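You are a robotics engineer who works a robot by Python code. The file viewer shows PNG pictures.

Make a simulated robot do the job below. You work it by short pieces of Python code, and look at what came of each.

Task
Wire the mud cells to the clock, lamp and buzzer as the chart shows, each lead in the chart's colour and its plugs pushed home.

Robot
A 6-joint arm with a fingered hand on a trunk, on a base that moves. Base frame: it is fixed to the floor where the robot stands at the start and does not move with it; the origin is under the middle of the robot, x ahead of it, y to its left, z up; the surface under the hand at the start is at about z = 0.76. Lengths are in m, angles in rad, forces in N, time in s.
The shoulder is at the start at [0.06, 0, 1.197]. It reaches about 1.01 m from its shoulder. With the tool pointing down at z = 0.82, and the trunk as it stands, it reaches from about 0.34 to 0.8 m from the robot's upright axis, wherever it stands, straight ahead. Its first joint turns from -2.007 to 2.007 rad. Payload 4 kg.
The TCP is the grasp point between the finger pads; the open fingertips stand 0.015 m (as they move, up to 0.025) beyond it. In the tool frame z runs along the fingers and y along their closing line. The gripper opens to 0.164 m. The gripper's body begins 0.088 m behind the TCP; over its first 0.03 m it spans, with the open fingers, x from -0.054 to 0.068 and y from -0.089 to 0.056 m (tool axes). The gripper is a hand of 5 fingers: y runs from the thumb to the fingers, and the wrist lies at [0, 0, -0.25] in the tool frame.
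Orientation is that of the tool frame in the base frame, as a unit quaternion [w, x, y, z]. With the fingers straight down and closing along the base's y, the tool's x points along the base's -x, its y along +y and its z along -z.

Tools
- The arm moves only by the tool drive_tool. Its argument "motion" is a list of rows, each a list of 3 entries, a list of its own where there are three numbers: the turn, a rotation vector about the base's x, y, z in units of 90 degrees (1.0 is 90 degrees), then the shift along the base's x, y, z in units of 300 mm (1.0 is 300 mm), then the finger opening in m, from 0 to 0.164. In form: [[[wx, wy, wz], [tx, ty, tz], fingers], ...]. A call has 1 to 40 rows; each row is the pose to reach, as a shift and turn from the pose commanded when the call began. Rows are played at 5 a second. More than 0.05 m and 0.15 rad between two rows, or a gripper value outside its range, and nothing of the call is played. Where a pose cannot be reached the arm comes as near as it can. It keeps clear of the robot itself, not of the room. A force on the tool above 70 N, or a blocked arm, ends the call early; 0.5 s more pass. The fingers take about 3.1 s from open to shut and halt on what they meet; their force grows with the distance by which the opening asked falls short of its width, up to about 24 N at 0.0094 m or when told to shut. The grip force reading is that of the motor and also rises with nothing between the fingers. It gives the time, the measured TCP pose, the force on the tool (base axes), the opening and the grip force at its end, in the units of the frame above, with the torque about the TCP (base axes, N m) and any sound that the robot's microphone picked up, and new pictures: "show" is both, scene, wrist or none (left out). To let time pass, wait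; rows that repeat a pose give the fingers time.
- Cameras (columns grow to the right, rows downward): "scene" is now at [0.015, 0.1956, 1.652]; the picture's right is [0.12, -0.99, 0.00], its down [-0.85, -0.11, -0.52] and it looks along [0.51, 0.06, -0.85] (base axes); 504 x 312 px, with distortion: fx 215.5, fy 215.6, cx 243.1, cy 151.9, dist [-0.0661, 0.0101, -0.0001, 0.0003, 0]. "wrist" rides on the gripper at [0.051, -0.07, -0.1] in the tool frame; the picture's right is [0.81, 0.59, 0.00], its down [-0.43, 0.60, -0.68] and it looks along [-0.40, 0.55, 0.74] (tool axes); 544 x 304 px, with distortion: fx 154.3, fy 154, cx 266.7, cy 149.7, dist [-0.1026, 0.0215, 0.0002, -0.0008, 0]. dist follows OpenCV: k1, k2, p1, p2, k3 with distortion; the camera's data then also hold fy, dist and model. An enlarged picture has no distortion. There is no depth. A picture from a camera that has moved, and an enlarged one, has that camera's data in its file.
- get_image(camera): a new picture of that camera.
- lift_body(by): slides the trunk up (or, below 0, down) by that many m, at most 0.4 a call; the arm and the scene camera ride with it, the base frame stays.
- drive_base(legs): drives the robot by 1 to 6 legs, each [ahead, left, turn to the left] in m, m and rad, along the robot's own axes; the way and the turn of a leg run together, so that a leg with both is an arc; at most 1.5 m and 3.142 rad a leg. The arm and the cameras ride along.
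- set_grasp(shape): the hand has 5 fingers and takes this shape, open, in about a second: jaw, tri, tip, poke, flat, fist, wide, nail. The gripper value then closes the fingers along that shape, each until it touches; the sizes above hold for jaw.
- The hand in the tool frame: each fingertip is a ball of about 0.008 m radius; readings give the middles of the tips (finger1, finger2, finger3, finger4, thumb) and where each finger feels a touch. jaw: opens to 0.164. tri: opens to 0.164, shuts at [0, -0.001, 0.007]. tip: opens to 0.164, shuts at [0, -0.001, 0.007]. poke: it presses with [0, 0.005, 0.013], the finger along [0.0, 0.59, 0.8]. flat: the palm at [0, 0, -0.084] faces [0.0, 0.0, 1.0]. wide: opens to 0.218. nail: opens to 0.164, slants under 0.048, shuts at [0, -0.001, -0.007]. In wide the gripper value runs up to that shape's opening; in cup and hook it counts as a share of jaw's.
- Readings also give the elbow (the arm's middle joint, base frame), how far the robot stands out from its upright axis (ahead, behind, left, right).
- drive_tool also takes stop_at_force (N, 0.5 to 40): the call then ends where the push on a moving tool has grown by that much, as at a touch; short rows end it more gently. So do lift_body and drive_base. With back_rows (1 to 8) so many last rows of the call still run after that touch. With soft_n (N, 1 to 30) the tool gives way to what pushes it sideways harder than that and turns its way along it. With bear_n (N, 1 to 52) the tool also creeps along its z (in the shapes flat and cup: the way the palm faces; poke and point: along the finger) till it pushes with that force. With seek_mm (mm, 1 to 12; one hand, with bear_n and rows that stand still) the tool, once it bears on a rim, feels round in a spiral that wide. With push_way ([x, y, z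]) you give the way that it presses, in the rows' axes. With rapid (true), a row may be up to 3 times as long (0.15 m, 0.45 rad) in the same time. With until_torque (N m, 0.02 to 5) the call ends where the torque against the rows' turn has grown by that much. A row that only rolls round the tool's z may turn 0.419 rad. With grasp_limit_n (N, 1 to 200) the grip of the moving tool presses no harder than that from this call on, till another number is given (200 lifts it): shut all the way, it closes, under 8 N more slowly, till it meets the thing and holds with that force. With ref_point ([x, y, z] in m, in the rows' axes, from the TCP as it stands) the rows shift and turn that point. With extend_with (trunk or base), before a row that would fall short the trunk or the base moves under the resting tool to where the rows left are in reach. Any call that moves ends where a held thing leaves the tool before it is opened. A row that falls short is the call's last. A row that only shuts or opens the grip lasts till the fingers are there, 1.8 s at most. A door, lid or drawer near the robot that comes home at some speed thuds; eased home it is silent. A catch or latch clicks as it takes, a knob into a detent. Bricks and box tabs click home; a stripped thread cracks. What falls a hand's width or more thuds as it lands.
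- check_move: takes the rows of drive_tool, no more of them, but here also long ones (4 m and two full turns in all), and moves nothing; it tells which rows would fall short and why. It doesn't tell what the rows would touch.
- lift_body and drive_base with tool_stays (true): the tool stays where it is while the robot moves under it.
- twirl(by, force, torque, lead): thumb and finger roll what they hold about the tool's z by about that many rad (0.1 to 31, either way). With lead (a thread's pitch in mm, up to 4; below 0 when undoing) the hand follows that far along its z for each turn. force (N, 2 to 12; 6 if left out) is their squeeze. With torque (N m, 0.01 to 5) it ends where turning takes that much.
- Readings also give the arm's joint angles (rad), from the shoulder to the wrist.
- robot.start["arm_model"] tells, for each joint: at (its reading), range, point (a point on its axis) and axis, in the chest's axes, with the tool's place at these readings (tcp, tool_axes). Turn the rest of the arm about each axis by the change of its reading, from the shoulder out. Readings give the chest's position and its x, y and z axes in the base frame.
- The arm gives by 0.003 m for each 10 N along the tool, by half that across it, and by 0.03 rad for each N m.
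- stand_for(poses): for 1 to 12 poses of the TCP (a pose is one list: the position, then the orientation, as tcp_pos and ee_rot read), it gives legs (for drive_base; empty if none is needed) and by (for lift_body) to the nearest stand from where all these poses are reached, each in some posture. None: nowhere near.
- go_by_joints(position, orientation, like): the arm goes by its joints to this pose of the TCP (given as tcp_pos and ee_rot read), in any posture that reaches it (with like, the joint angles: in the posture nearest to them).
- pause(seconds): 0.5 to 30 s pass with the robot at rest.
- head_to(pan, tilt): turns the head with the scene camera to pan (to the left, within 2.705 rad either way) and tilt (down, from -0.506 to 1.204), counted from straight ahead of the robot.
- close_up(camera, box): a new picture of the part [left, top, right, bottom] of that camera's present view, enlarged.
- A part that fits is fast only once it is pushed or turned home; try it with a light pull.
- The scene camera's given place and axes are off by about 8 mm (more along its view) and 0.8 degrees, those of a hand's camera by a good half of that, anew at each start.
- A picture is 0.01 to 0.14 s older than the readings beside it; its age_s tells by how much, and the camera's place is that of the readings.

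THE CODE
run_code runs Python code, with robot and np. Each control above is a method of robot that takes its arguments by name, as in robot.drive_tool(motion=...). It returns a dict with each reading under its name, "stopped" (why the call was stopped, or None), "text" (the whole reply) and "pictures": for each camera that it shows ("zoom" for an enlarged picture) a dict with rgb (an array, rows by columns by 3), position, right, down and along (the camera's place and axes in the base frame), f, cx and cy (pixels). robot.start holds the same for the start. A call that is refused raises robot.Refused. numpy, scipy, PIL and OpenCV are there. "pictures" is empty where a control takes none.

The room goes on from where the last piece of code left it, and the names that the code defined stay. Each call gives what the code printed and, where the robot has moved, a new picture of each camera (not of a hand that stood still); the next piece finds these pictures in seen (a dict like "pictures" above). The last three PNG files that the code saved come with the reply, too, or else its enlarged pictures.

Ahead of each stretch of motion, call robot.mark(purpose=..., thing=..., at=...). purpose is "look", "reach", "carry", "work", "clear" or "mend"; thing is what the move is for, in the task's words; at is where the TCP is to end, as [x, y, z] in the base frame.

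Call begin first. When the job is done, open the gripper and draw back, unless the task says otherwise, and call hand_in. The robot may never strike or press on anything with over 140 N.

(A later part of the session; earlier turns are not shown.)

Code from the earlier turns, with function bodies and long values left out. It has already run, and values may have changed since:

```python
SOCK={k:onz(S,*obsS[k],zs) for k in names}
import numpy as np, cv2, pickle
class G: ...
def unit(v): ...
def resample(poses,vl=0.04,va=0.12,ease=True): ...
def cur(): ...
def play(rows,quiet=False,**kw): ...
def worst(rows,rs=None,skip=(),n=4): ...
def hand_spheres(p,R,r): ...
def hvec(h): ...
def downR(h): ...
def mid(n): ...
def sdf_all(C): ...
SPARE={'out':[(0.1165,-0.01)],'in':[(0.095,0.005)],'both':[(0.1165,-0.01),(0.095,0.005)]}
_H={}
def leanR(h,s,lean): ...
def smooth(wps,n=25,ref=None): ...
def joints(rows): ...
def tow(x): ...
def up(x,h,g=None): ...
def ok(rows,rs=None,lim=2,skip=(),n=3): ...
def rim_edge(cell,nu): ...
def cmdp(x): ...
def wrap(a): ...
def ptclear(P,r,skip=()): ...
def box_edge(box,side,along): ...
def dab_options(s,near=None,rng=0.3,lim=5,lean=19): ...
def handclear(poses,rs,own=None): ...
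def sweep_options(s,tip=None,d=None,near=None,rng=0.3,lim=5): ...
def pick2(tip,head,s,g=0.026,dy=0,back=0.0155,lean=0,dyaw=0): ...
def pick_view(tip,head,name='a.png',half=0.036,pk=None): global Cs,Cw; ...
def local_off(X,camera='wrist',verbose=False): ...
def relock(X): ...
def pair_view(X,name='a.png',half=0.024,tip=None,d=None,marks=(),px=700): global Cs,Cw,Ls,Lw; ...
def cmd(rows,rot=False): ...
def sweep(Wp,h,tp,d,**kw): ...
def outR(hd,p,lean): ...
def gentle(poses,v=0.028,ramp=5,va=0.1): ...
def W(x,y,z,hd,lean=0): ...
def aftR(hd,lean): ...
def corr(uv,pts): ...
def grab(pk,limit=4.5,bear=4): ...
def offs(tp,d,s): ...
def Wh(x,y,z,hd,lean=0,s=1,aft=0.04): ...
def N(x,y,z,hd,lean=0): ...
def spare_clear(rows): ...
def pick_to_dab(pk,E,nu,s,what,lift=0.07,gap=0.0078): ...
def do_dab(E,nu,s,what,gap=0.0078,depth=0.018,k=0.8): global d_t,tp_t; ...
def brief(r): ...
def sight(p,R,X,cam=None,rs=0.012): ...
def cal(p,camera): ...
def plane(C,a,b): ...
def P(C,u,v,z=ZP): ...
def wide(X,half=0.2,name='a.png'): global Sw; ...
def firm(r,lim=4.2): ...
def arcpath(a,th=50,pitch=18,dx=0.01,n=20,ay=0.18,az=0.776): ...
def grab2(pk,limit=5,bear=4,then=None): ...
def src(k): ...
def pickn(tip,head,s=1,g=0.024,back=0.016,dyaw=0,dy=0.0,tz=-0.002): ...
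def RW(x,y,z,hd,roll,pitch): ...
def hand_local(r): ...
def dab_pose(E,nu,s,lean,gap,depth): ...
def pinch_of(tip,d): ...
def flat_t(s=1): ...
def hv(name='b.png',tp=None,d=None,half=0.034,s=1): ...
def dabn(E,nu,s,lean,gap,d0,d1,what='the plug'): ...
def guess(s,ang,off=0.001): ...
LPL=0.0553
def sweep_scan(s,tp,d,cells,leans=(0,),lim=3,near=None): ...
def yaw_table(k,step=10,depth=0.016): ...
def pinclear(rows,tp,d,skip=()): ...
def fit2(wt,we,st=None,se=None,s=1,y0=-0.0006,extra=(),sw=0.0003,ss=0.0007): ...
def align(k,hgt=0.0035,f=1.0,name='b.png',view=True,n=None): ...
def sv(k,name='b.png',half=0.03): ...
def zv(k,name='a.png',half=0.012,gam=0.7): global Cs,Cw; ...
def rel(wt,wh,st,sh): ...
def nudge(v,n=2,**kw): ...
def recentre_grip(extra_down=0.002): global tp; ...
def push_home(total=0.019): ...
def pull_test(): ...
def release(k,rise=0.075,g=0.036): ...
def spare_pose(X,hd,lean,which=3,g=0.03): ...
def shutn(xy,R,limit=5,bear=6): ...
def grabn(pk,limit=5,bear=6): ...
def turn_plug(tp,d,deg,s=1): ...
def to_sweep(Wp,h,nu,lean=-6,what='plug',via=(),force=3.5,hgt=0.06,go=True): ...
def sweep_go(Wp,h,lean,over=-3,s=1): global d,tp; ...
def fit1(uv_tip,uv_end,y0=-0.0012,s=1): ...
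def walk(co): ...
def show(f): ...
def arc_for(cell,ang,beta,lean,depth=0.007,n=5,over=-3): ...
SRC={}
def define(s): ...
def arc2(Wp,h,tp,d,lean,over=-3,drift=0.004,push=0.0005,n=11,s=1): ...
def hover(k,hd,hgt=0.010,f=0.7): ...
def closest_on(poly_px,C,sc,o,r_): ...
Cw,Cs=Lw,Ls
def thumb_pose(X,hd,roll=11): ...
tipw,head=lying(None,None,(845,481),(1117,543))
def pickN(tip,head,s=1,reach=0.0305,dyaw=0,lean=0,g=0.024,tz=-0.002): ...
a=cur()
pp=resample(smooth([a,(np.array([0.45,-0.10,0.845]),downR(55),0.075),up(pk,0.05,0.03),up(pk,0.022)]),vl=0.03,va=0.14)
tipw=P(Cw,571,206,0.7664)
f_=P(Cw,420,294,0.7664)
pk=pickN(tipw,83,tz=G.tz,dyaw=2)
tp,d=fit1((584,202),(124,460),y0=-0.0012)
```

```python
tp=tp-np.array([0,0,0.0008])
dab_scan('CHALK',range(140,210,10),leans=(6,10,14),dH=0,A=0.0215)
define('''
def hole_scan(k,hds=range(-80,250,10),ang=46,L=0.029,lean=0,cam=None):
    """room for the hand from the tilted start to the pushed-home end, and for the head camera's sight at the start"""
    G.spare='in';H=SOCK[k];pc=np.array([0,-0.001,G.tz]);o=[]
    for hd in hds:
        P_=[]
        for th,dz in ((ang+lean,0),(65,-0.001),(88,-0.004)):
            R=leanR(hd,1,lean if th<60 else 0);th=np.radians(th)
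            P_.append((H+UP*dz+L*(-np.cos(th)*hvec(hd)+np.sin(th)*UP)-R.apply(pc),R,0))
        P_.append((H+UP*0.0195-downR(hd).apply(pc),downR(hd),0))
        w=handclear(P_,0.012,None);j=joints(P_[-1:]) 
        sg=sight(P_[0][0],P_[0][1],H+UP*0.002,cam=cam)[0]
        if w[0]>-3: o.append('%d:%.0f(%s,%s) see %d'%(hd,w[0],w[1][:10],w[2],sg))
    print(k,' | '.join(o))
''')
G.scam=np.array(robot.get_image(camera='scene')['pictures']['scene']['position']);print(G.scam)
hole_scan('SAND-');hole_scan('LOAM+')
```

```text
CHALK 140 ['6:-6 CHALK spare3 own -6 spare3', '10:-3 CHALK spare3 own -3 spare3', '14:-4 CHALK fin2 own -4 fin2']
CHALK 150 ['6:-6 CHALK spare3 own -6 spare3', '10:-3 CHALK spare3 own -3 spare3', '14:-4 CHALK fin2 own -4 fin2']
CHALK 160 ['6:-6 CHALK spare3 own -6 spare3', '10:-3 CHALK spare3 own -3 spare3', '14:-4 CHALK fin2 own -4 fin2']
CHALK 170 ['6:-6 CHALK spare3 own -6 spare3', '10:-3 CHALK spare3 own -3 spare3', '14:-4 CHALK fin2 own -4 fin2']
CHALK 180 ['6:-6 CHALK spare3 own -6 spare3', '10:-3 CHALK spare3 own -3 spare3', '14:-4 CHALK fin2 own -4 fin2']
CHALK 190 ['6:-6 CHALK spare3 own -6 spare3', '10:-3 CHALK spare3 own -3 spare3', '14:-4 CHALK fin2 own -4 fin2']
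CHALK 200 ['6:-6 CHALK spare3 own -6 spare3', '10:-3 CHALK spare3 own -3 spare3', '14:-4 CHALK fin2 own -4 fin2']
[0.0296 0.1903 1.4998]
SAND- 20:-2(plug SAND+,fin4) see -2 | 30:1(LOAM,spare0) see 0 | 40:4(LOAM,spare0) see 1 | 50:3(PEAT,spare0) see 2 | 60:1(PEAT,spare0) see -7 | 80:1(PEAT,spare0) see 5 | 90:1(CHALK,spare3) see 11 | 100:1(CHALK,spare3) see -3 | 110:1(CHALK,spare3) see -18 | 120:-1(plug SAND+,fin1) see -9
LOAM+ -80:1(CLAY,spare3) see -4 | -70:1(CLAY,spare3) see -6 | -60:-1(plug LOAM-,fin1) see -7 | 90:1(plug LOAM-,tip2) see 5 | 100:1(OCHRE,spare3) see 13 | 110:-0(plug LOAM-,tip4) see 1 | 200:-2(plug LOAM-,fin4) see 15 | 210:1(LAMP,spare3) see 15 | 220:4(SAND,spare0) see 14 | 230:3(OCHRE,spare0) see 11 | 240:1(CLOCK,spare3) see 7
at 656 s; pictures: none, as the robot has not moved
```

```python
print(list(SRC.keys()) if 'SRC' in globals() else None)
for f in ['dab2','dab_scan','hole_scan','cmd','rim_edge','rimpt','go_dab','do_dab2']:
    try:
        print('-----',f); 
        if f in SRC: print(SRC[f])
        else: show(globals()[f])
    except Exception as e: print('ERR',e)
```

```text
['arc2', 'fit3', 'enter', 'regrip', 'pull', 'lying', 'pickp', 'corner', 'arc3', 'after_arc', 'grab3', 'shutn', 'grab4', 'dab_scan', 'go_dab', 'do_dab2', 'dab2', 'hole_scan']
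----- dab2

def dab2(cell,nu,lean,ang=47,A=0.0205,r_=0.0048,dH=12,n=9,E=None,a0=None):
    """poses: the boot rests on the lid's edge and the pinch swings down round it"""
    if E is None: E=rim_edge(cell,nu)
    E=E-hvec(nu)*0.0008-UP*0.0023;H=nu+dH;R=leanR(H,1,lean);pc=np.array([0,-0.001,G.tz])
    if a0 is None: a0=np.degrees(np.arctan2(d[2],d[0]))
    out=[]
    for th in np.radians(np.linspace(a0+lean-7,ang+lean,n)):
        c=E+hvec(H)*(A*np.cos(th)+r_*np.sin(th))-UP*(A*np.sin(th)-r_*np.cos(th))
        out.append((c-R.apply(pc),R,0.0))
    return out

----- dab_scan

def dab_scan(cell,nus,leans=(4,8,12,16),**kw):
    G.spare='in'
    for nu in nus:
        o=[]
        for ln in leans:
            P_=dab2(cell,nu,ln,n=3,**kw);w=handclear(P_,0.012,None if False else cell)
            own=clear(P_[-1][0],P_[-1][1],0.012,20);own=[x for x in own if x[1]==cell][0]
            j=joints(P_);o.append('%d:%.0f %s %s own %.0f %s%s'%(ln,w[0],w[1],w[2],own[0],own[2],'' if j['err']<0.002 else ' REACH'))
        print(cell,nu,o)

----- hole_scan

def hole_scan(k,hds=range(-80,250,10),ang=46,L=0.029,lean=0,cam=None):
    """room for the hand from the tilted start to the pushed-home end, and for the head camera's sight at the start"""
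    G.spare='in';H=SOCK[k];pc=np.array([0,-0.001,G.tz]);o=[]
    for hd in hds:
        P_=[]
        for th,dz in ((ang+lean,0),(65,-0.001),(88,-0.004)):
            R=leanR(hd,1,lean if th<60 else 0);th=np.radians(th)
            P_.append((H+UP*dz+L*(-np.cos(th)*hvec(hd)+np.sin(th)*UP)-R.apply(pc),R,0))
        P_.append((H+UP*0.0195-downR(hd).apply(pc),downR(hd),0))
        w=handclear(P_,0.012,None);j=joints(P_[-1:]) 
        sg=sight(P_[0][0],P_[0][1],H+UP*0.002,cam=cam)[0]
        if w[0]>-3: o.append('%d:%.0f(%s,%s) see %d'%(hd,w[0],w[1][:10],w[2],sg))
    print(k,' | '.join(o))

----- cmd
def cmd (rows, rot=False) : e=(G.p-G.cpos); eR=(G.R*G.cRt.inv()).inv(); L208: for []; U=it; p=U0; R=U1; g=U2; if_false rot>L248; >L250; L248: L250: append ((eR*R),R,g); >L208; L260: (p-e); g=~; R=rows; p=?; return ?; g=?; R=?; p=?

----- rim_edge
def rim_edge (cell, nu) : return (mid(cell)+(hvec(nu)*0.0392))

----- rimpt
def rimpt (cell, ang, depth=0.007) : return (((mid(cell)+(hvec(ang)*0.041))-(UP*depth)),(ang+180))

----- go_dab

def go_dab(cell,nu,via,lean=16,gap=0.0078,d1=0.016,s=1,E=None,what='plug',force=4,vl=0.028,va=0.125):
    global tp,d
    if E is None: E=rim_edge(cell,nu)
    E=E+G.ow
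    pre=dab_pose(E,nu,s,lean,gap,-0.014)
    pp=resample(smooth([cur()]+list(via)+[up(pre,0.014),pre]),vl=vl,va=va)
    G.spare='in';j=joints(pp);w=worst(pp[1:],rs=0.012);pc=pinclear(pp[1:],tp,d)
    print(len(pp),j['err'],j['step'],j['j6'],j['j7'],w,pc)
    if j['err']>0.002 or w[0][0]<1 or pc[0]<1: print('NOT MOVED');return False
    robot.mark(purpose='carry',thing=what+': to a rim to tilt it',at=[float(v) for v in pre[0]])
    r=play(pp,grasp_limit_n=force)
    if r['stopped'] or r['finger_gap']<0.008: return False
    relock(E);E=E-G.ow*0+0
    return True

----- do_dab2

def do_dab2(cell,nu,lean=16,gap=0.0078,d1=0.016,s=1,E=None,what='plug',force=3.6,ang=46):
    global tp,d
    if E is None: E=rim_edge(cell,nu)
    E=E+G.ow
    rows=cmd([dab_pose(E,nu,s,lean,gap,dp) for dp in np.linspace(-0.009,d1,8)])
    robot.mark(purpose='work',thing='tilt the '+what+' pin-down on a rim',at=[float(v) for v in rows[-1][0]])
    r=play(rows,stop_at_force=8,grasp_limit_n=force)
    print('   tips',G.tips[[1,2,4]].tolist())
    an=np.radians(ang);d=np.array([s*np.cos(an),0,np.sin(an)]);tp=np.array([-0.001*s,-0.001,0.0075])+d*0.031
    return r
at 656 s; pictures: none, as the robot has not moved
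```

```python
for f in ['arc3','after_arc','fit3','enter','regrip','pull','grab4','shutn','pickp','lying']:
    print('-----',f); print(SRC[f])
for f in ['play','brief','resample','smooth','worst','clear','pinclear','handclear','joints','leanR','downR','hvec','up','back','fit1','offs','hv','sv','zv','rel','align','hover','release','pickN','sight','pair_view','wide','P','tri','ray','tow','totool','cur','sync','upd']:
    try:
        print('-----',f); show(globals()[f])
    except Exception as e: print('ERR',e)
```

```text
(np.array); L414: for range(1,len(V)); i=it; if_true ((V[i]@V[(i-1)])(<)0)>L456; >L414; L456: i[V]=(V[i]*=-1); >L414; L484: k=int((n*0.35)); out=[]; L560: for range(len(d)); i=it; m=min(k,i,((len(d)-1)-i)); out.append((P[(i-m):((i+m)+1)].mean(0),Rot.from_quat(V[(i-m):((i+m)+1)].mean(0)),float(g[i]))); >L560; L822: return out; x=?

----- worst
def worst (rows, rs=None, skip=(), n=4) : best={}; L28: for enumerate(rows); U=it; i=U0; U=U1; p=U0; R=U1; g=U2; if_not_none rs>L80; >L82; L80: L82: L96: for p(R,((g/2)+0.008),rs,6,skip); U=it; d=U0; k=U1; l=U2; if_true (k not in best)>L144; if_true (d(<)best[k][0])>L144; >L96; L144: best[k]=(d,k,l,i); >L96; L160: >L28; L168: clear; return sorted(best.values())[:n]

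----- clear
def clear (p, R, rs, n=4, skip=()) : U=hand_spheres(p,R,rs); C=U0; Rr=U1; L=U2; out=[]; L86: for sdf_all(C).items(); U=it; k=U0; d=U1; d=(d-Rr); if_false (k(==)'table')>L238; if_false ('tips' in skip)>L238; L174: for []; l=it; append l.startswith('tip'); >L174; L216: l=L; d=~(np.where,9,d); L238: if_false (k in skip)>L252; >L86; L252: i=d.argmin(); out.append((round((float(d[i])*1000),1),k,L[i])); >L86; L378: return sorted(out)[:n]; l=?

----- pinclear
def pinclear (rows, tp, d, skip=()) : MAKE_FUNCTION; SET_FUNCTION_ATTRIBUTE; return <code>(enumerate(rows)())

----- handclear
def handclear (poses, rs, own=None) : best=(99, '', ''); L10: for poses; U=it; p=U0; R=U1; g=U2; U=hand_spheres(p,R,rs); C=U0; Rr=U1; L=U2; L96: for []; l=it; append l.startswith('tip'); >L96; L138: l=L; tipm=~(np.array); L206: for sdf_all(C).items(); U=it; k=U0; d=U1; d=(d-Rr); if_false (k(==)own)>L290; d=np.where((tipm|(d>0.001)),9,d); L290: i=d.argmin(); if_true ((d[i]*1000)(<)best[0])>L354; >L206; L354: best=(round((float(d[i])*1000),1),k,L[i]); >L206; L420: >L10; L428: return best; l=?

----- joints
def joints (rows) : q=G.q.copy(); Q=[]; E=0; L74: for rows; U=it; p=U0; R=U1; g=U2; U=ik(p,R,q); q=U0; e=U1; Q.append(q); E=max(E,e); >L74; L174: Q=np.array(Q); return dict(err=round(E,4),step=np.abs(np.diff(np.r_[([G.q],Q)],axis=0)).max(0).round(2).tolist(),j6=(Q[(slice(None,None),4)].min().round(2),Q[(slice(None,None),4)].max().round(2)),j7=(Q[(slice(None,None),5)].min().round(2),Q[(slice(None,None),5)].max().round(2)),end=Q[-1].round(2).tolist())

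----- leanR
def leanR (h, s, lean) : if_false (s(>)0)>L190; return (Rot.from_rotvec((np.cross(UP,hvec(h))*np.radians(lean)))*downR(h)); L190: return (?*?((h+180)))

----- downR
def downR (h) : x=hvec(h); return Rot.from_matrix(np.stack([x,np.cross(-UP,x),-UP],1))

----- hvec
def hvec (h) : return np.array([np.cos(np.radians(h)),np.sin(np.radians(h)),0])

----- up
def up (x, h, g=None) : if_not_none g>L56; return ((x[0]+(UP*h)),x[1],x[2]); L56: return (?,?,g)

----- back
def back (x, h, d) : return ((x[0]-(hvec(h)*d)),x[1],x[2])

----- fit1
def fit1 (uv_tip, uv_end, y0=-0.0012, s=1) : L22: for []; uv=it; append ray(*[Cw]+uv,**); >L22; L64: uv=(uv_tip,uv_end); rs=?; L90: for []; U=it; o=U0; dr=U1; append (totool(o),G.R.inv().apply(dr)); >L90; L216: dr=rs; o=?; rs=?; MAKE_FUNCTION; SET_FUNCTION_ATTRIBUTE; f=<code>; x=least_squares(f,[0.125,0.12],x_scale=0.001).x; a=(rs[0][0]+(rs[0][1]*x[0])); b=(rs[1][0]+(rs[1][1]*x[1])); dd=unit((a-b)); q=pinch_of(a,dd); print('tip',a.round(4),'len',np.linalg.norm((a-b)).round(4),'down',np.degrees(np.arctan2(dd[2],(s*dd[0]))).round(1),'side',np.degrees(np.arcsin(dd[1])).round(1),'pinch',q.round(4),'to tip',np.linalg.norm((a-q)).round(4),'offs',offs(a,dd,s)); return (a,dd); (rs,y0); uv=?

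----- offs
def offs (tp, d, s) : c=G.tips[(1, 2, 4)].mean(0); v=(tp-c)[[0,2]]; u=unit(d[[0,2]]); return round(float(((((v[1]*u[0])-(v[0]*u[1]))*s)*1000)),1)

----- hv
def hv (name='b.png', tp=None, d=None, half=0.034, s=1) : if_not_none tp>L30; >L32; L30: L32: tp=tp; if_not_none d>L86; >L88; L86: L88: d=d; pair_view(tow((tp-(d*0.027))),name,half=half,tip=tow(tp),d=G.R.apply(d)); return

----- sv
def sv (k, name='b.png', half=0.03) : pair_view(((SOCK[k]+G.ow)+(UP*0.02)),name,half=half,tip=tow(tp),d=G.R.apply(d),marks=[(SOCK[k]+G.ow)]); print('tip - socket',(((tow(tp)-SOCK[k])-G.ow)*1000).round(1),'dir',G.R.apply(d).round(3)); return

----- zv
def zv (k, name='a.png', half=0.012, gam=0.7) : X=((SOCK[k]+G.ow)+(UP*0.004)); pair_view(X,name,half=half); save(np.hstack([bright(Cw,gam)['rgb'],bright(Cs,gam)['rgb']]),name); return

----- rel
def rel (wt, wh, st, sh) : H=(SOCK[k]+G.ow); rs=[]; L144: for ((Cw,wt,wh),(Cs,((st[0]-700),st[1]),((sh[0]-700),sh[1]))); U=it; C=U0; t=U1; hh=U2; append H[2]; sh_=(H-onz(*[C]+hh,**)); U=ray(*[C]+t,**); o=U0; dr=U1; rs.append(((o+sh_),dr)); >L144; L270: U=tri(rs); X=U0; e=U1; print('tip - hole mm',((X-H)*1000).round(2),'miss',np.round((e[0]*1000),2),'model',((tow(tp)-H)*1000).round(1)); return (X-H)

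----- align
def align (k, hgt=0.0035, f=1.0, name='b.png', view=True, n=None) : R=plumbR(G.R,d,f); tg=tip_pose(((SOCK[k]+G.ow)+(UP*hgt)),R,tp); a=(G.p,G.R,G.cg); if_true n>L636; n; L636: n=max(2,int(np.ceil(max(((R*G.R.inv()).magnitude()/0.06),(np.linalg.norm((((tow(tp)-SOCK[k])-G.ow)-(UP*hgt)))/0.004))))); rows=cmd(seg(a,tg,(n+1),ref=tp)[1:],rot=True); r=play(rows,stop_at_force=3); if_false view>L788; relock(SOCK[k]); sv(k,name); L788: return r

----- hover
def hover (k, hd, hgt=0.01, f=0.7) : R=plumbR(downR(hd),d,f); return (tip_pose(((SOCK[k]+G.ow)+(UP*hgt)),R,tp)[0],R,0.0)

----- release
def release (k, rise=0.075, g=0.036) : a=cur(); b=np.r_[(a[0][:2],G.p[2])]; L216: for []; v=it; append float(v); >L216; L248: v=(b+(UP*rise)); ?(purpose=robot.mark,thing='clear',at=('plug in '+k.replace('-','−'))); rows=([(b,a[1],0.0),(b,a[1],g)]+resample(seg((b,a[1],g),((b+(UP*rise)),a[1],g)),vl=0.025)); r=play(rows,grasp_limit_n=200); G.done.append(k); return r; v=?

----- pickN
def pickN (tip, head, s=1, reach=0.0305, dyaw=0, lean=0, g=0.024, tz=-0.002) : R=leanR((head+dyaw),s,lean); c=(tip-(hvec(head)*reach)); c[2]=0.769; return ((c-R.apply([0,-0.0012,tz])),R,g)

----- sight
def sight (p, R, X, cam=None, rs=0.012) : if_not_none cam>L40; >L42; L40: L42: cam=cam; U=hand_spheres(p,R,rs); C=U0; Rr=U1; L=U2; u=unit((cam-X)); t=np.clip(((C-X)@u),0,1); d=(np.linalg.norm(((C-X)-(t[(slice(None,None),None)]*u)),axis=1)-Rr); i=d.argmin(); return (round((float(d[i])*1000)),L[i])

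----- pair_view
def pair_view (X, name='a.png', half=0.024, tip=None, d=None, marks=(), px=700) : Lw=bright(look('wrist',X,(half*1.15)),0.8); Ls=bright(look('scene',X,half),0.8); Ls['position']=((Ls['position']+G.ow)-G.os); Cw=crop(Lw,X,half,px); Cs=crop(Ls,X,(half*1.25),px); o=[]; L298: for (Cw,Cs); C=it; if_not_none tip>L348; >L370; L348: L370: im=outline(C,tip,d); L376: for marks; M=it; mark(im,C,M); >L376; L410: o.append(im); >L298; L452: C['rgb'].copy(); save(np.hstack(o),name); return

----- wide
def wide (X, half=0.2, name='a.png') : X=np.array(X,float); Sw=crop(bright(look('scene',X,half),0.8),X,half,1000); save(Sw['rgb'],name); return

----- P
def P (C, u, v, z=0.7667) : return onz(C,u,v,z)

----- tri
def tri (rays) : A=np.zeros((3, 3)); b=np.zeros(3); L90: for rays; U=it; o=U0; d=U1; M=(np.eye(3)-np.outer(d,d)); A=(A+=M); b=(b+=(M@o)); >L90; L210: X=np.linalg.solve(A,b); L292: for []; U=it; o=U0; d=U1; append np.linalg.norm(np.cross((X-o),d)); >L292; L412: d=rays; o=X; return (?,?); d=?; o=?

----- ray
def ray (p, u, v) : d=((np.array(p['along'])+((np.array(p['right'])*(u-p['cx']))/p['f']))+((np.array(p['down'])*(v-p['cy']))/p['f'])); return (np.array(p['position']),(d/np.linalg.norm(d)))

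----- tow
def tow (x) : return (G.p+G.R.apply(x))

----- totool
def totool (X) : return G.R.inv().apply((np.asarray(X)-G.p))

----- cur
def cur () : return (G.cpos.copy(),G.cRt,G.cg)

----- sync
def sync () : G.cpos=G.p.copy(); G.cRt=G.R; return

----- upd
def upd (r) : if_false ('tcp_pos' in r)>L496; G.r=r; G.p=np.array(r['tcp_pos']); G.R=Rq(r['ee_rot']); G.q=np.array(r['joint angles'])[JI]; G.cp=np.array(r['chest position']); G.cR=Rot.from_matrix(np.array(r['chest axes']).T); G.tips=np.array(r['fingertips']); L496: return r
at 656 s; pictures: none, as the robot has not moved
```

```python
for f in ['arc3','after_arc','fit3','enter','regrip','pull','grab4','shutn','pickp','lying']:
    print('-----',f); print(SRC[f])
for f in ['play','brief','resample','gentle','seg']:
    try:
        print('-----',f); show(globals()[f])
    except Exception as e: print('ERR',e)
```

```text
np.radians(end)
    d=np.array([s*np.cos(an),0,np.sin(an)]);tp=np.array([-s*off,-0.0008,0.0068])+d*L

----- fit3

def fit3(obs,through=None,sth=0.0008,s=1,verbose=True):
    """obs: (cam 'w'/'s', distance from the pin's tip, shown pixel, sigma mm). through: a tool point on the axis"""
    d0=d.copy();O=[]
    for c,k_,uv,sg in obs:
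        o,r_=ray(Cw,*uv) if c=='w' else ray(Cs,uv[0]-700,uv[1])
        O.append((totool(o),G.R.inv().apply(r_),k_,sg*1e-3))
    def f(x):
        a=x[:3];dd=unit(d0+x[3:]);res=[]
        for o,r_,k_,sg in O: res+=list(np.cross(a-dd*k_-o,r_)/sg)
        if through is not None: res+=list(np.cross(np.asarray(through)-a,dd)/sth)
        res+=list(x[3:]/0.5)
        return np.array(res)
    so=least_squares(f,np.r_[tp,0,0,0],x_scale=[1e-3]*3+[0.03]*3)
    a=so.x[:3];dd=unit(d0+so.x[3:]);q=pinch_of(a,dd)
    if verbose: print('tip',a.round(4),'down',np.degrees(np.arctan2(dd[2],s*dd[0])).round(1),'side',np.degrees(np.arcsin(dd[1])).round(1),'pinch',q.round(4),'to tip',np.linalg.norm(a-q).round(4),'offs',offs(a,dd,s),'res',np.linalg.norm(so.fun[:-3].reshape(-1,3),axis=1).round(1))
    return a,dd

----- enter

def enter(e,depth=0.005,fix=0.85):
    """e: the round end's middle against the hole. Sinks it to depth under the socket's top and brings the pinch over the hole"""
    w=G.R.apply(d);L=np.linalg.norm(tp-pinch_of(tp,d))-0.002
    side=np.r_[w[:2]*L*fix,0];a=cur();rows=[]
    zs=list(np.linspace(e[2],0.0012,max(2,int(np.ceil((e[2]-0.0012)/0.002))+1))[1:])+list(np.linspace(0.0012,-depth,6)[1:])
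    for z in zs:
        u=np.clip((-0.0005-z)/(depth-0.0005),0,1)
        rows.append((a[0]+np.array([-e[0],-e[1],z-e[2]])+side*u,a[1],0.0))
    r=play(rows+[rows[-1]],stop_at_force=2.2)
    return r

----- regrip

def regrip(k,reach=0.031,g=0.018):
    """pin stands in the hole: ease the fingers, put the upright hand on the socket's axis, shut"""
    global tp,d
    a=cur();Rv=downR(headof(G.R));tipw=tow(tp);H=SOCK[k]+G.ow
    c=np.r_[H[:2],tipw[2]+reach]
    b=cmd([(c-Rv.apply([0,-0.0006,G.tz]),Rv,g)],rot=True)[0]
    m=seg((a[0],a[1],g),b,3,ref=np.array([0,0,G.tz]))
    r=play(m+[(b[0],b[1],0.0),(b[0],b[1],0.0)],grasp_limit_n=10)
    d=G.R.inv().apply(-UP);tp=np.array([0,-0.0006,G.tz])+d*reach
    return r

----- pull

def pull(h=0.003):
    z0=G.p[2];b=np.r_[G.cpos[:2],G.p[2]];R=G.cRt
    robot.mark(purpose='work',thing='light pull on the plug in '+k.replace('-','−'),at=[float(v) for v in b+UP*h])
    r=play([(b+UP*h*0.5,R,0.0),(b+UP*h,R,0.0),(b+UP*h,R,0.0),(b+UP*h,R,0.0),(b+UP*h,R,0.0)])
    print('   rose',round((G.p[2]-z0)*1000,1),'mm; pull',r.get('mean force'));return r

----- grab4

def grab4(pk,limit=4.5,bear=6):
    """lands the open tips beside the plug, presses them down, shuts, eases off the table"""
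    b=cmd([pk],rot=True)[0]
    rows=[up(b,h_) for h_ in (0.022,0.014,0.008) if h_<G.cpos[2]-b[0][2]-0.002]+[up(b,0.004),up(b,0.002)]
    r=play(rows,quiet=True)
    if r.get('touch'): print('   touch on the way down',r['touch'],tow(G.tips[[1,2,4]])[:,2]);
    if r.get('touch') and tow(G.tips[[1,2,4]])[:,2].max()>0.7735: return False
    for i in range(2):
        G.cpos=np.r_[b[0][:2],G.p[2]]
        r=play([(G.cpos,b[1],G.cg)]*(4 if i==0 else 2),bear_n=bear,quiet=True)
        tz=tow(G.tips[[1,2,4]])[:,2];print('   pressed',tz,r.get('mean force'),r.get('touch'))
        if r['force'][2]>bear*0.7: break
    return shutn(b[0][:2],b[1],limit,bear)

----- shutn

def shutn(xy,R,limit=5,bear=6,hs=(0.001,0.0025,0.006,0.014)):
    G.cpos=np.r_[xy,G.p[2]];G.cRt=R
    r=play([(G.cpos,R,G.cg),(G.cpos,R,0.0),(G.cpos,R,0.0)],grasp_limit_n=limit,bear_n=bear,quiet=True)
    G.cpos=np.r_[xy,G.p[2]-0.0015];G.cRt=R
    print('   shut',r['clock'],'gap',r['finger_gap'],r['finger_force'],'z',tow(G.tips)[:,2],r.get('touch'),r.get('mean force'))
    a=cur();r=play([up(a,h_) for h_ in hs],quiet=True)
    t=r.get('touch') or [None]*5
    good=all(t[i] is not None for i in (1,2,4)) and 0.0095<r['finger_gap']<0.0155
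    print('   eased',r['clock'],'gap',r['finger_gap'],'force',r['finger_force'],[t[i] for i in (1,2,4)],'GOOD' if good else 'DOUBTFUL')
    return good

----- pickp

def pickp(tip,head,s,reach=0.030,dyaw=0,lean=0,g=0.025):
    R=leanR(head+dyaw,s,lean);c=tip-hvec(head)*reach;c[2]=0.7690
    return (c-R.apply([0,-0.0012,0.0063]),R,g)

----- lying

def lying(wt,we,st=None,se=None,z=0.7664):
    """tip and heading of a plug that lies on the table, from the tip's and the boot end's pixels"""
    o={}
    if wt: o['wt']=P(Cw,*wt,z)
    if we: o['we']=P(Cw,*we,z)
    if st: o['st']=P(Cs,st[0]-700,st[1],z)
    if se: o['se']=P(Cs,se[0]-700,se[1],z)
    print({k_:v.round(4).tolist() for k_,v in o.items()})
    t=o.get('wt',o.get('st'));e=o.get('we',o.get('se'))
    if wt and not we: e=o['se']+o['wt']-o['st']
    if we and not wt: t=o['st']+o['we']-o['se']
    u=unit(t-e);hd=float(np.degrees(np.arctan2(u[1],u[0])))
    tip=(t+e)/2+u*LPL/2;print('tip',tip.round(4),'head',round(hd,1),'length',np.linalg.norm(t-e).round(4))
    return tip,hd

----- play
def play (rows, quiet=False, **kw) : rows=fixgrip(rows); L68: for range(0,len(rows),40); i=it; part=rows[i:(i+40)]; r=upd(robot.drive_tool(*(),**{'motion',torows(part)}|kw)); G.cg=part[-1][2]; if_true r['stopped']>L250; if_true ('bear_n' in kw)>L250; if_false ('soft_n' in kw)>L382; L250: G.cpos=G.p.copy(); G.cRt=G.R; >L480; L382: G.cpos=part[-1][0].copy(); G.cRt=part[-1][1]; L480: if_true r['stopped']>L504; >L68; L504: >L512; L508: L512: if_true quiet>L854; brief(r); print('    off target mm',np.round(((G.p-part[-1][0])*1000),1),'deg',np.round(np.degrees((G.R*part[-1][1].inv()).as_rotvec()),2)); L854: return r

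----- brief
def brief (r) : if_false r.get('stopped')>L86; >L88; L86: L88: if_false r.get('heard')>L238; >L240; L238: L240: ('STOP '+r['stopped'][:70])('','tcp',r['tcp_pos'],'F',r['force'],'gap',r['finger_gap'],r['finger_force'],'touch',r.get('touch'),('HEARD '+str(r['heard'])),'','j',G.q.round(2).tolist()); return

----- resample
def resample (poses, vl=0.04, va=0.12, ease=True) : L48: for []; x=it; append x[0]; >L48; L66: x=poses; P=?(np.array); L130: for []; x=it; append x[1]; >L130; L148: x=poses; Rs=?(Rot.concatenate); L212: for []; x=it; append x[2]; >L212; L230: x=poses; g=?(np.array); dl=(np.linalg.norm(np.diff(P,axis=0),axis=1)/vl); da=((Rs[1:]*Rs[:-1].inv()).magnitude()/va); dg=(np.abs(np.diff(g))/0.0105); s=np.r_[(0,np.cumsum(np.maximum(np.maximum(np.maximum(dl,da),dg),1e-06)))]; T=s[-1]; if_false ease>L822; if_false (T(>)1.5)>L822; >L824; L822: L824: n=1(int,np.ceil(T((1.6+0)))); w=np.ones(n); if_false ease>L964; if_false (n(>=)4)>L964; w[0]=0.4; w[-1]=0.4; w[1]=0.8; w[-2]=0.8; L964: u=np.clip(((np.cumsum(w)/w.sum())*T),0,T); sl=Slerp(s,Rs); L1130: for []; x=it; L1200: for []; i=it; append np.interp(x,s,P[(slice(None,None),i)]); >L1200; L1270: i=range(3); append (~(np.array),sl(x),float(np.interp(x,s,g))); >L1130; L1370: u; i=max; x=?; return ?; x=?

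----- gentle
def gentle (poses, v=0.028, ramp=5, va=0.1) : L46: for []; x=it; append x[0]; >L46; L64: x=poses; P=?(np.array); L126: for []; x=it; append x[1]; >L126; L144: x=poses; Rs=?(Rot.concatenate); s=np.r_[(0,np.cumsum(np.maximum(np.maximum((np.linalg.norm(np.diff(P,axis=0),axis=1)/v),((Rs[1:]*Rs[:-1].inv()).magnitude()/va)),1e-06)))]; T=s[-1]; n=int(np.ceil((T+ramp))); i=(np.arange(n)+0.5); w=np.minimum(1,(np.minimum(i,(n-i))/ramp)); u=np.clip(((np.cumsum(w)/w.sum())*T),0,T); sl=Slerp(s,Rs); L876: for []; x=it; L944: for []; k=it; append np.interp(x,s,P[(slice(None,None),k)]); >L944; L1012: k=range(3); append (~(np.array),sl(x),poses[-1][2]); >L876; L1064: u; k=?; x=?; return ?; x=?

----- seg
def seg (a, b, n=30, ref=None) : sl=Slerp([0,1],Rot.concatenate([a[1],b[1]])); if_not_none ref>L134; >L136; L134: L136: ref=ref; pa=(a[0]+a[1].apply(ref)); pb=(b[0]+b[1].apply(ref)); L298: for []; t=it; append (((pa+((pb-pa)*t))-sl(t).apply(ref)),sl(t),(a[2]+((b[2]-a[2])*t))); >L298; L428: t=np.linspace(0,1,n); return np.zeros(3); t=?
at 656 s; pictures: none, as the robot has not moved
```

```python
k='SAND-'
wide((0.6,0.08,0.78),0.33,'a.png'); hv('b.png')
print(cur(),G.p,G.ow,G.os,tp,d)
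for kk,v in SOCK.items(): print(kk,v.round(4))
```

```text
(array([ 0.4395, -0.0569,  0.7724]), Rotation.from_matrix(array([[ 0.0871,  0.9962,  0.0026],
                            [ 0.9962, -0.0871, -0.003 ],
                            [-0.0028,  0.0029, -1.    ]])), 0.0) [ 0.4401 -0.0571  0.7704] [-0.001   0.0005  0.    ] [-0.0009 -0.0001  0.    ] [ 0.0303 -0.0016 -0.0053] [ 0.9999 -0.01    0.0023]
CHALK+ [0.4905 0.0989 0.821 ]
CHALK- [0.489  0.0611 0.821 ]
OCHRE+ [0.588  0.1469 0.821 ]
OCHRE- [0.5865 0.1091 0.821 ]
BUZZER+ [0.6884 0.1073 0.821 ]
BUZZER- [0.6869 0.0694 0.821 ]
SAND+ [0.4944 0.2022 0.821 ]
SAND- [0.4929 0.1644 0.821 ]
LOAM+ [0.592  0.2504 0.821 ]
LOAM- [0.5906 0.2126 0.821 ]
LAMP+ [0.6937 0.2467 0.821 ]
LAMP- [0.6922 0.2089 0.821 ]
CLAY+ [0.596  0.3539 0.821 ]
CLAY- [0.5945 0.3161 0.821 ]
CLOCK+ [0.6991 0.386  0.821 ]
CLOCK- [0.6976 0.3481 0.821 ]
PEAT+ [0.4983 0.3056 0.821 ]
PEAT- [0.4969 0.2678 0.821 ]
SILT+ [0.5024 0.4091 0.821 ]
SILT- [0.5009 0.3713 0.821 ]
at 656 s; pictures: a.png, b.png
```

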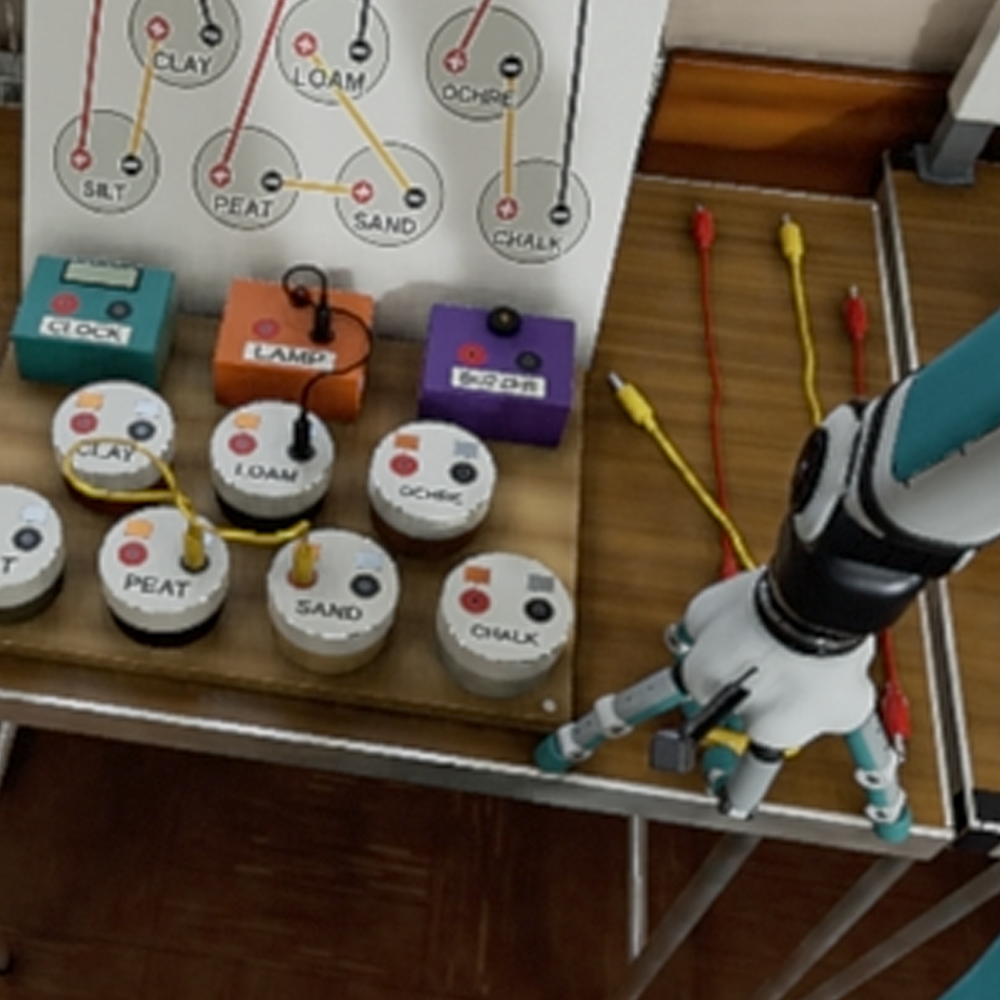

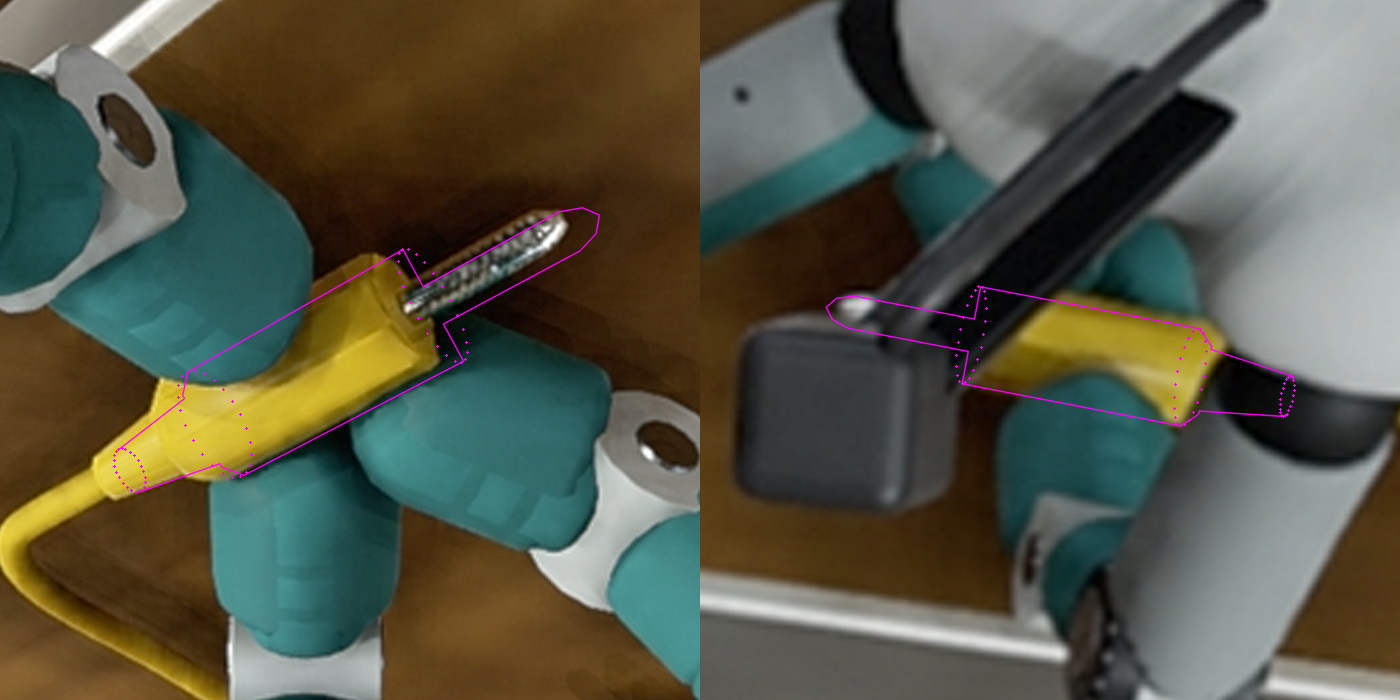

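```python
a_,d_=fit3([('w',0.0,(568,221),0.3),('w',LPL,(108,479),0.3),('w',0.0175,(405,308),0.4)],through=G.tips[[1,2,4]].mean(0)*[1,0,1]+[0,-0.0013,0.0025],sth=0.0006)
print(G.tips)
for dH in (0,5,10):
  for ang in (42,46):
    print('dH',dH,'ang',ang); dab_scan('CHALK',(165,180,195),leans=(10,13,16),dH=dH,ang=ang,A=0.0225)
```

```text
tip [ 0.0304 -0.0018 -0.005 ] down 0.7 side -0.3 pinch [-0.     -0.0016 -0.0054] to tip 0.0304 offs 2.7 res [0.3 0.  0.8 0.6]
[[ 0.095  -0.0316  0.0017]
 [ 0.008   0.0106 -0.0077]
 [-0.0082  0.0115 -0.0079]
 [-0.0969 -0.032   0.0012]
 [-0.0003 -0.0128 -0.0087]]
dH 0 ang 42
CHALK 165 ['10:-4 CHALK spare3 own -4 spare3', '13:-2 CHALK spare3 own -2 spare3', '16:-2 CHALK fin2 own -2 fin2']
CHALK 180 ['10:-4 CHALK spare3 own -4 spare3', '13:-2 CHALK spare3 own -2 spare3', '16:-2 CHALK fin2 own -2 fin2']
CHALK 195 ['10:-4 CHALK spare3 own -4 spare3', '13:-2 CHALK spare3 own -2 spare3', '16:-2 CHALK fin2 own -2 fin2']
dH 0 ang 46
CHALK 165 ['10:-4 CHALK spare3 own -4 spare3', '13:-3 CHALK fin2 own -3 fin2', '16:-3 CHALK fin2 own -3 fin2']
CHALK 180 ['10:-4 CHALK spare3 own -4 spare3', '13:-3 CHALK fin2 own -3 fin2', '16:-3 CHALK fin2 own -3 fin2']
CHALK 195 ['10:-4 CHALK spare3 own -4 spare3', '13:-3 CHALK fin2 own -3 fin2', '16:-3 CHALK fin2 own -3 fin2']
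dH 5 ang 42
CHALK 165 ['10:-6 CHALK spare3 own -6 spare3', '13:-3 CHALK spare3 own -3 spare3', '16:-2 CHALK spare3 own -2 spare3']
CHALK 180 ['10:-6 CHALK spare3 own -6 spare3', '13:-3 CHALK spare3 own -3 spare3', '16:-2 CHALK spare3 own -2 spare3']
CHALK 195 ['10:-6 CHALK spare3 own -6 spare3', '13:-3 CHALK spare3 own -3 spare3', '16:-2 CHALK spare3 own -2 spare3']
dH 5 ang 46
CHALK 165 ['10:-6 CHALK spare3 own -6 spare3', '13:-4 CHALK spare3 own -4 spare3', '16:-2 CHALK spare3 own -2 spare3']
CHALK 180 ['10:-6 CHALK spare3 own -6 spare3', '13:-4 CHALK spare3 own -4 spare3', '16:-2 CHALK spare3 own -2 spare3']
CHALK 195 ['10:-6 CHALK spare3 own -6 spare3', '13:-4 CHALK spare3 own -4 spare3', '16:-2 CHALK spare3 own -2 spare3']
dH 10 ang 42
CHALK 165 ['10:-7 CHALK spare3 own -7 spare3', '13:-5 CHALK spare3 own -5 spare3', '16:-3 CHALK spare3 own -3 spare3']
CHALK 180 ['10:-7 CHALK spare3 own -7 spare3', '13:-5 CHALK spare3 own -5 spare3', '16:-3 CHALK spare3 own -3 spare3']
CHALK 195 ['10:-7 CHALK spare3 own -7 spare3', '13:-5 CHALK spare3 own -5 spare3', '16:-3 CHALK spare3 own -3 spare3']
dH 10 ang 46
CHALK 165 ['10:-8 CHALK spare3 own -8 spare3', '13:-4 CHALK spare3 own -4 spare3', '16:-3 CHALK spare3 own -3 spare3']
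CHALK 180 ['10:-8 CHALK spare3 own -8 spare3', '13:-4 CHALK spare3 own -4 spare3', '16:-3 CHALK spare3 own -3 spare3']
CHALK 195 ['10:-8 CHALK spare3 own -8 spare3', '13:-4 CHALK spare3 own -4 spare3', '16:-3 CHALK spare3 own -3 spare3']
at 656 s; pictures: none, as the robot has not moved
```

```python
print(SPARE)
for dH in (-15,-10,-5,0,5,10):
  for ang in (42,):
    o=[]
    for ln in (10,13,16,19,22):
        P_=dab2('CHALK',180,ln,n=3,dH=dH,ang=ang,A=0.0225)
        C,Rr,L=hand_spheres(P_[-1][0],P_[-1][1],0.012);D=sdf_all(C)
        best={}
        for kk,dd in D.items():
            dd=dd-Rr
            for i in np.argsort(dd)[:400]:
                if dd[i]<0.004:
                    key=(kk,L[i]);best[key]=min(best.get(key,9),dd[i])
        o.append('%d:'%ln+','.join('%s/%s %.1f'%(a[:3],b,v*1000) for (a,b),v in best.items()))
    print(dH,ang);print('   '+'\n   '.join(o))
show(hand_spheres)
```

```text
{'out': [(0.1165, -0.01)], 'in': [(0.101, 0.002)], 'both': [(0.1175, -0.01), (0.101, 0.002)], 'now': [(0.1015, 0.002)]}
-15 42
   10:CHA/fin2 -7.6,CHA/tip2 -5.7,CHA/spare3 2.1
   13:CHA/fin2 -7.9,CHA/tip2 -6.1
   16:CHA/fin2 -8.2,CHA/tip2 -6.6
   19:CHA/fin2 -8.5,CHA/tip2 -7.1
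   22:CHA/fin2 -8.8,CHA/tip2 -7.5
-10 42
   10:CHA/fin2 -5.5,CHA/tip2 -4.0,CHA/spare3 0.1
   13:CHA/fin2 -5.8,CHA/tip2 -4.4,CHA/spare3 1.5
   16:CHA/fin2 -6.1,CHA/tip2 -4.9,CHA/spare3 3.6
   19:CHA/fin2 -6.4,CHA/tip2 -5.3
   22:CHA/fin2 -6.7,CHA/tip2 -5.8
-5 42
   10:CHA/fin2 -3.5,CHA/tip2 -2.4,CHA/spare3 -2.3
   13:CHA/fin2 -3.8,CHA/tip2 -2.8,CHA/spare3 -0.7
   16:CHA/fin2 -4.1,CHA/tip2 -3.2,CHA/spare3 1.5
   19:CHA/fin2 -4.4,CHA/tip2 -3.7,CHA/spare3 3.2
   22:CHA/fin2 -4.6,CHA/tip2 -4.1
0 42
   10:CHA/spare3 -4.5,CHA/fin2 -1.6,CHA/tip2 -0.8
   13:CHA/spare3 -2.3,CHA/fin2 -1.9,CHA/tip2 -1.2
   16:CHA/fin2 -2.1,CHA/tip2 -1.7,CHA/spare3 -0.6
   19:CHA/fin2 -2.4,CHA/tip2 -2.1,CHA/spare3 1.5
   22:CHA/fin2 -2.7,CHA/tip2 -2.5
5 42
   10:CHA/spare3 -6.3,CHA/fin2 0.3,CHA/tip2 0.7
   13:CHA/spare3 -3.2,CHA/fin2 0.0,CHA/tip2 0.3
   16:CHA/spare3 -2.2,CHA/fin2 -0.3,CHA/tip2 -0.1
   19:CHA/tip2 -0.5,CHA/fin2 -0.5,CHA/spare3 0.4
   22:CHA/tip2 -1.0,CHA/fin2 -0.8,CHA/spare3 2.5
10 42
   10:CHA/spare3 -7.0,CHA/fin2 2.0,CHA/tip2 2.1
   13:CHA/spare3 -4.6,CHA/tip2 1.7,CHA/fin2 1.8
   16:CHA/spare3 -3.4,CHA/tip2 1.3,CHA/fin2 1.5
   19:CHA/spare3 -0.3,CHA/tip2 0.7,CHA/fin2 1.3
   22:CHA/tip2 0.2,CHA/fin2 1.0,CHA/spare3 1.5
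def hand_spheres (p, R, r) : U=hand_local(r); C=U0; Rr=U1; L=U2; return ((np.asarray(p)+R.apply(C)),Rr,L)
at 656 s; pictures: none, as the robot has not moved
```

```python
tp,d=a_,d_
def gaps(p,R,rs=0.012,thr=0.004):
    C,Rr,L=hand_spheres(p,R,rs);D=sdf_all(C);best={}
    for kk,dd in D.items():
        dd=dd-Rr
        for i in np.where(dd<thr)[0]:
            key=(kk,L[i]);best[key]=min(best.get(key,9),dd[i])
    return ','.join('%s/%s %.1f'%(a[:6],b,v*1000) for (a,b),v in best.items())
G.spare='in'
for nu in (155,165,175):
    DP=dab2('CHALK',nu,20,ang=43,dH=10,A=0.0215)
    pre=up(DP[0],0.004)
    a=cur()
    via=[up(a,0.035),(np.array([0.432,-0.01,0.855]),leanR(120,1,6),0.0),up(pre,0.022)]
    pp=resample(smooth([a]+via+[pre]),vl=0.028,va=0.125)
    j=joints(pp+DP);print(nu,len(pp),j,worst(pp[1:],rs=0.012),pinclear(pp[1:],tp,d));print('   ',gaps(*DP[-1][:2]),DP[-1][0])
```

```text
155 15 {'err': 0.0, 'step': [0.06, 0.06, 0.02, 0.13, 0.06, 0.09], 'j6': (np.float64(0.26), np.float64(0.61)), 'j7': (np.float64(-0.36), np.float64(0.05)), 'end': [-0.42, 0.21, 2.5, -0.98, 0.26, 0.05]} [(8.2, 'CHALK', 'tip2', 13), (24.3, 'SAND', 'fin2', 13), (27.6, 'board', 'spare0', 0), (32.7, 'table', 'spare0', 0)] (23.0, 'CHALK', 13)
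    CHALK/fin2 0.6,CHALK/tip2 -0.1,CHALK/spare3 1.0 [0.4442 0.1001 0.7944]
165 16 {'err': 0.0011, 'step': [0.04, 0.06, 0.02, 0.13, 0.06, 0.11], 'j6': (np.float64(0.17), np.float64(0.61)), 'j7': (np.float64(-0.55), np.float64(-0.04)), 'end': [-0.36, 0.19, 2.54, -1.02, 0.17, -0.13]} [(8.2, 'CHALK', 'tip2', 14), (28.4, 'board', 'spare0', 0), (32.5, 'SAND', 'fin2', 14), (33.3, 'table', 'spare0', 0)] (23.0, 'CHALK', 14)
    CHALK/fin2 0.6,CHALK/tip2 -0.1,CHALK/spare3 1.0 [0.4414 0.0919 0.7944]
175 18 {'err': 0.024, 'step': [0.04, 0.06, 0.02, 0.08, 0.05, 0.1], 'j6': (np.float64(0.09), np.float64(0.61)), 'j7': (np.float64(-1.02), np.float64(-0.04)), 'end': [-0.29, 0.17, 2.57, -0.83, 0.09, -0.55]} [(8.2, 'CHALK', 'tip2', 16), (27.2, 'board', 'spare0', 0), (32.3, 'table', 'spare0', 0), (41.2, 'SAND', 'fin2', 16)] (23.0, 'CHALK', 16)
    CHALK/fin2 0.6,CHALK/tip2 -0.1,CHALK/spare3 1.0 [0.4401 0.0833 0.7944]
at 656 s; pictures: none, as the robot has not moved
```

```python
nu=157
DP=dab2('CHALK',nu,20,ang=43,dH=10,A=0.0215)
pre=up(DP[0],0.004);a=cur()
via=[up(a,0.035),(np.array([0.432,-0.01,0.855]),leanR(120,1,6),0.0),up(pre,0.022)]
pp=resample(smooth([a]+via+[pre]),vl=0.026,va=0.11)
robot.mark(purpose='carry',thing='yellow lead: first plug to a rim to tilt it',at=[float(v) for v in pre[0]])
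r=play(pp,grasp_limit_n=4.5)
E=rim_edge('CHALK',nu)
pair_view(E,'b.png',half=0.035,tip=tow(tp),d=G.R.apply(d),marks=[E+G.ow,mid('CHALK')+G.ow+hvec(nu+20)*0.0392,mid('CHALK')+G.ow+hvec(nu-20)*0.0392])
wide((0.6,0.05,0.78),0.25,'a.png')
```

```text
659.7  tcp [0.4382, 0.0998, 0.8139] F [1.0, 0.0, 1.3] gap 0.0135 4.3 touch [None, [0.0083, 0.005, -0.0068], [-0.0079, 0.0052, -0.0078], None, [0.0, -0.0079, -0.0093]]  j [-0.41, 0.13, 2.53, -0.78, 0.29, -0.2]
    off target mm [ 2.4 -0.5 -1.1] deg [ 0.16  0.51 -0.16]
at 660 s; pictures: scene, wrist, b.png, a.png
```

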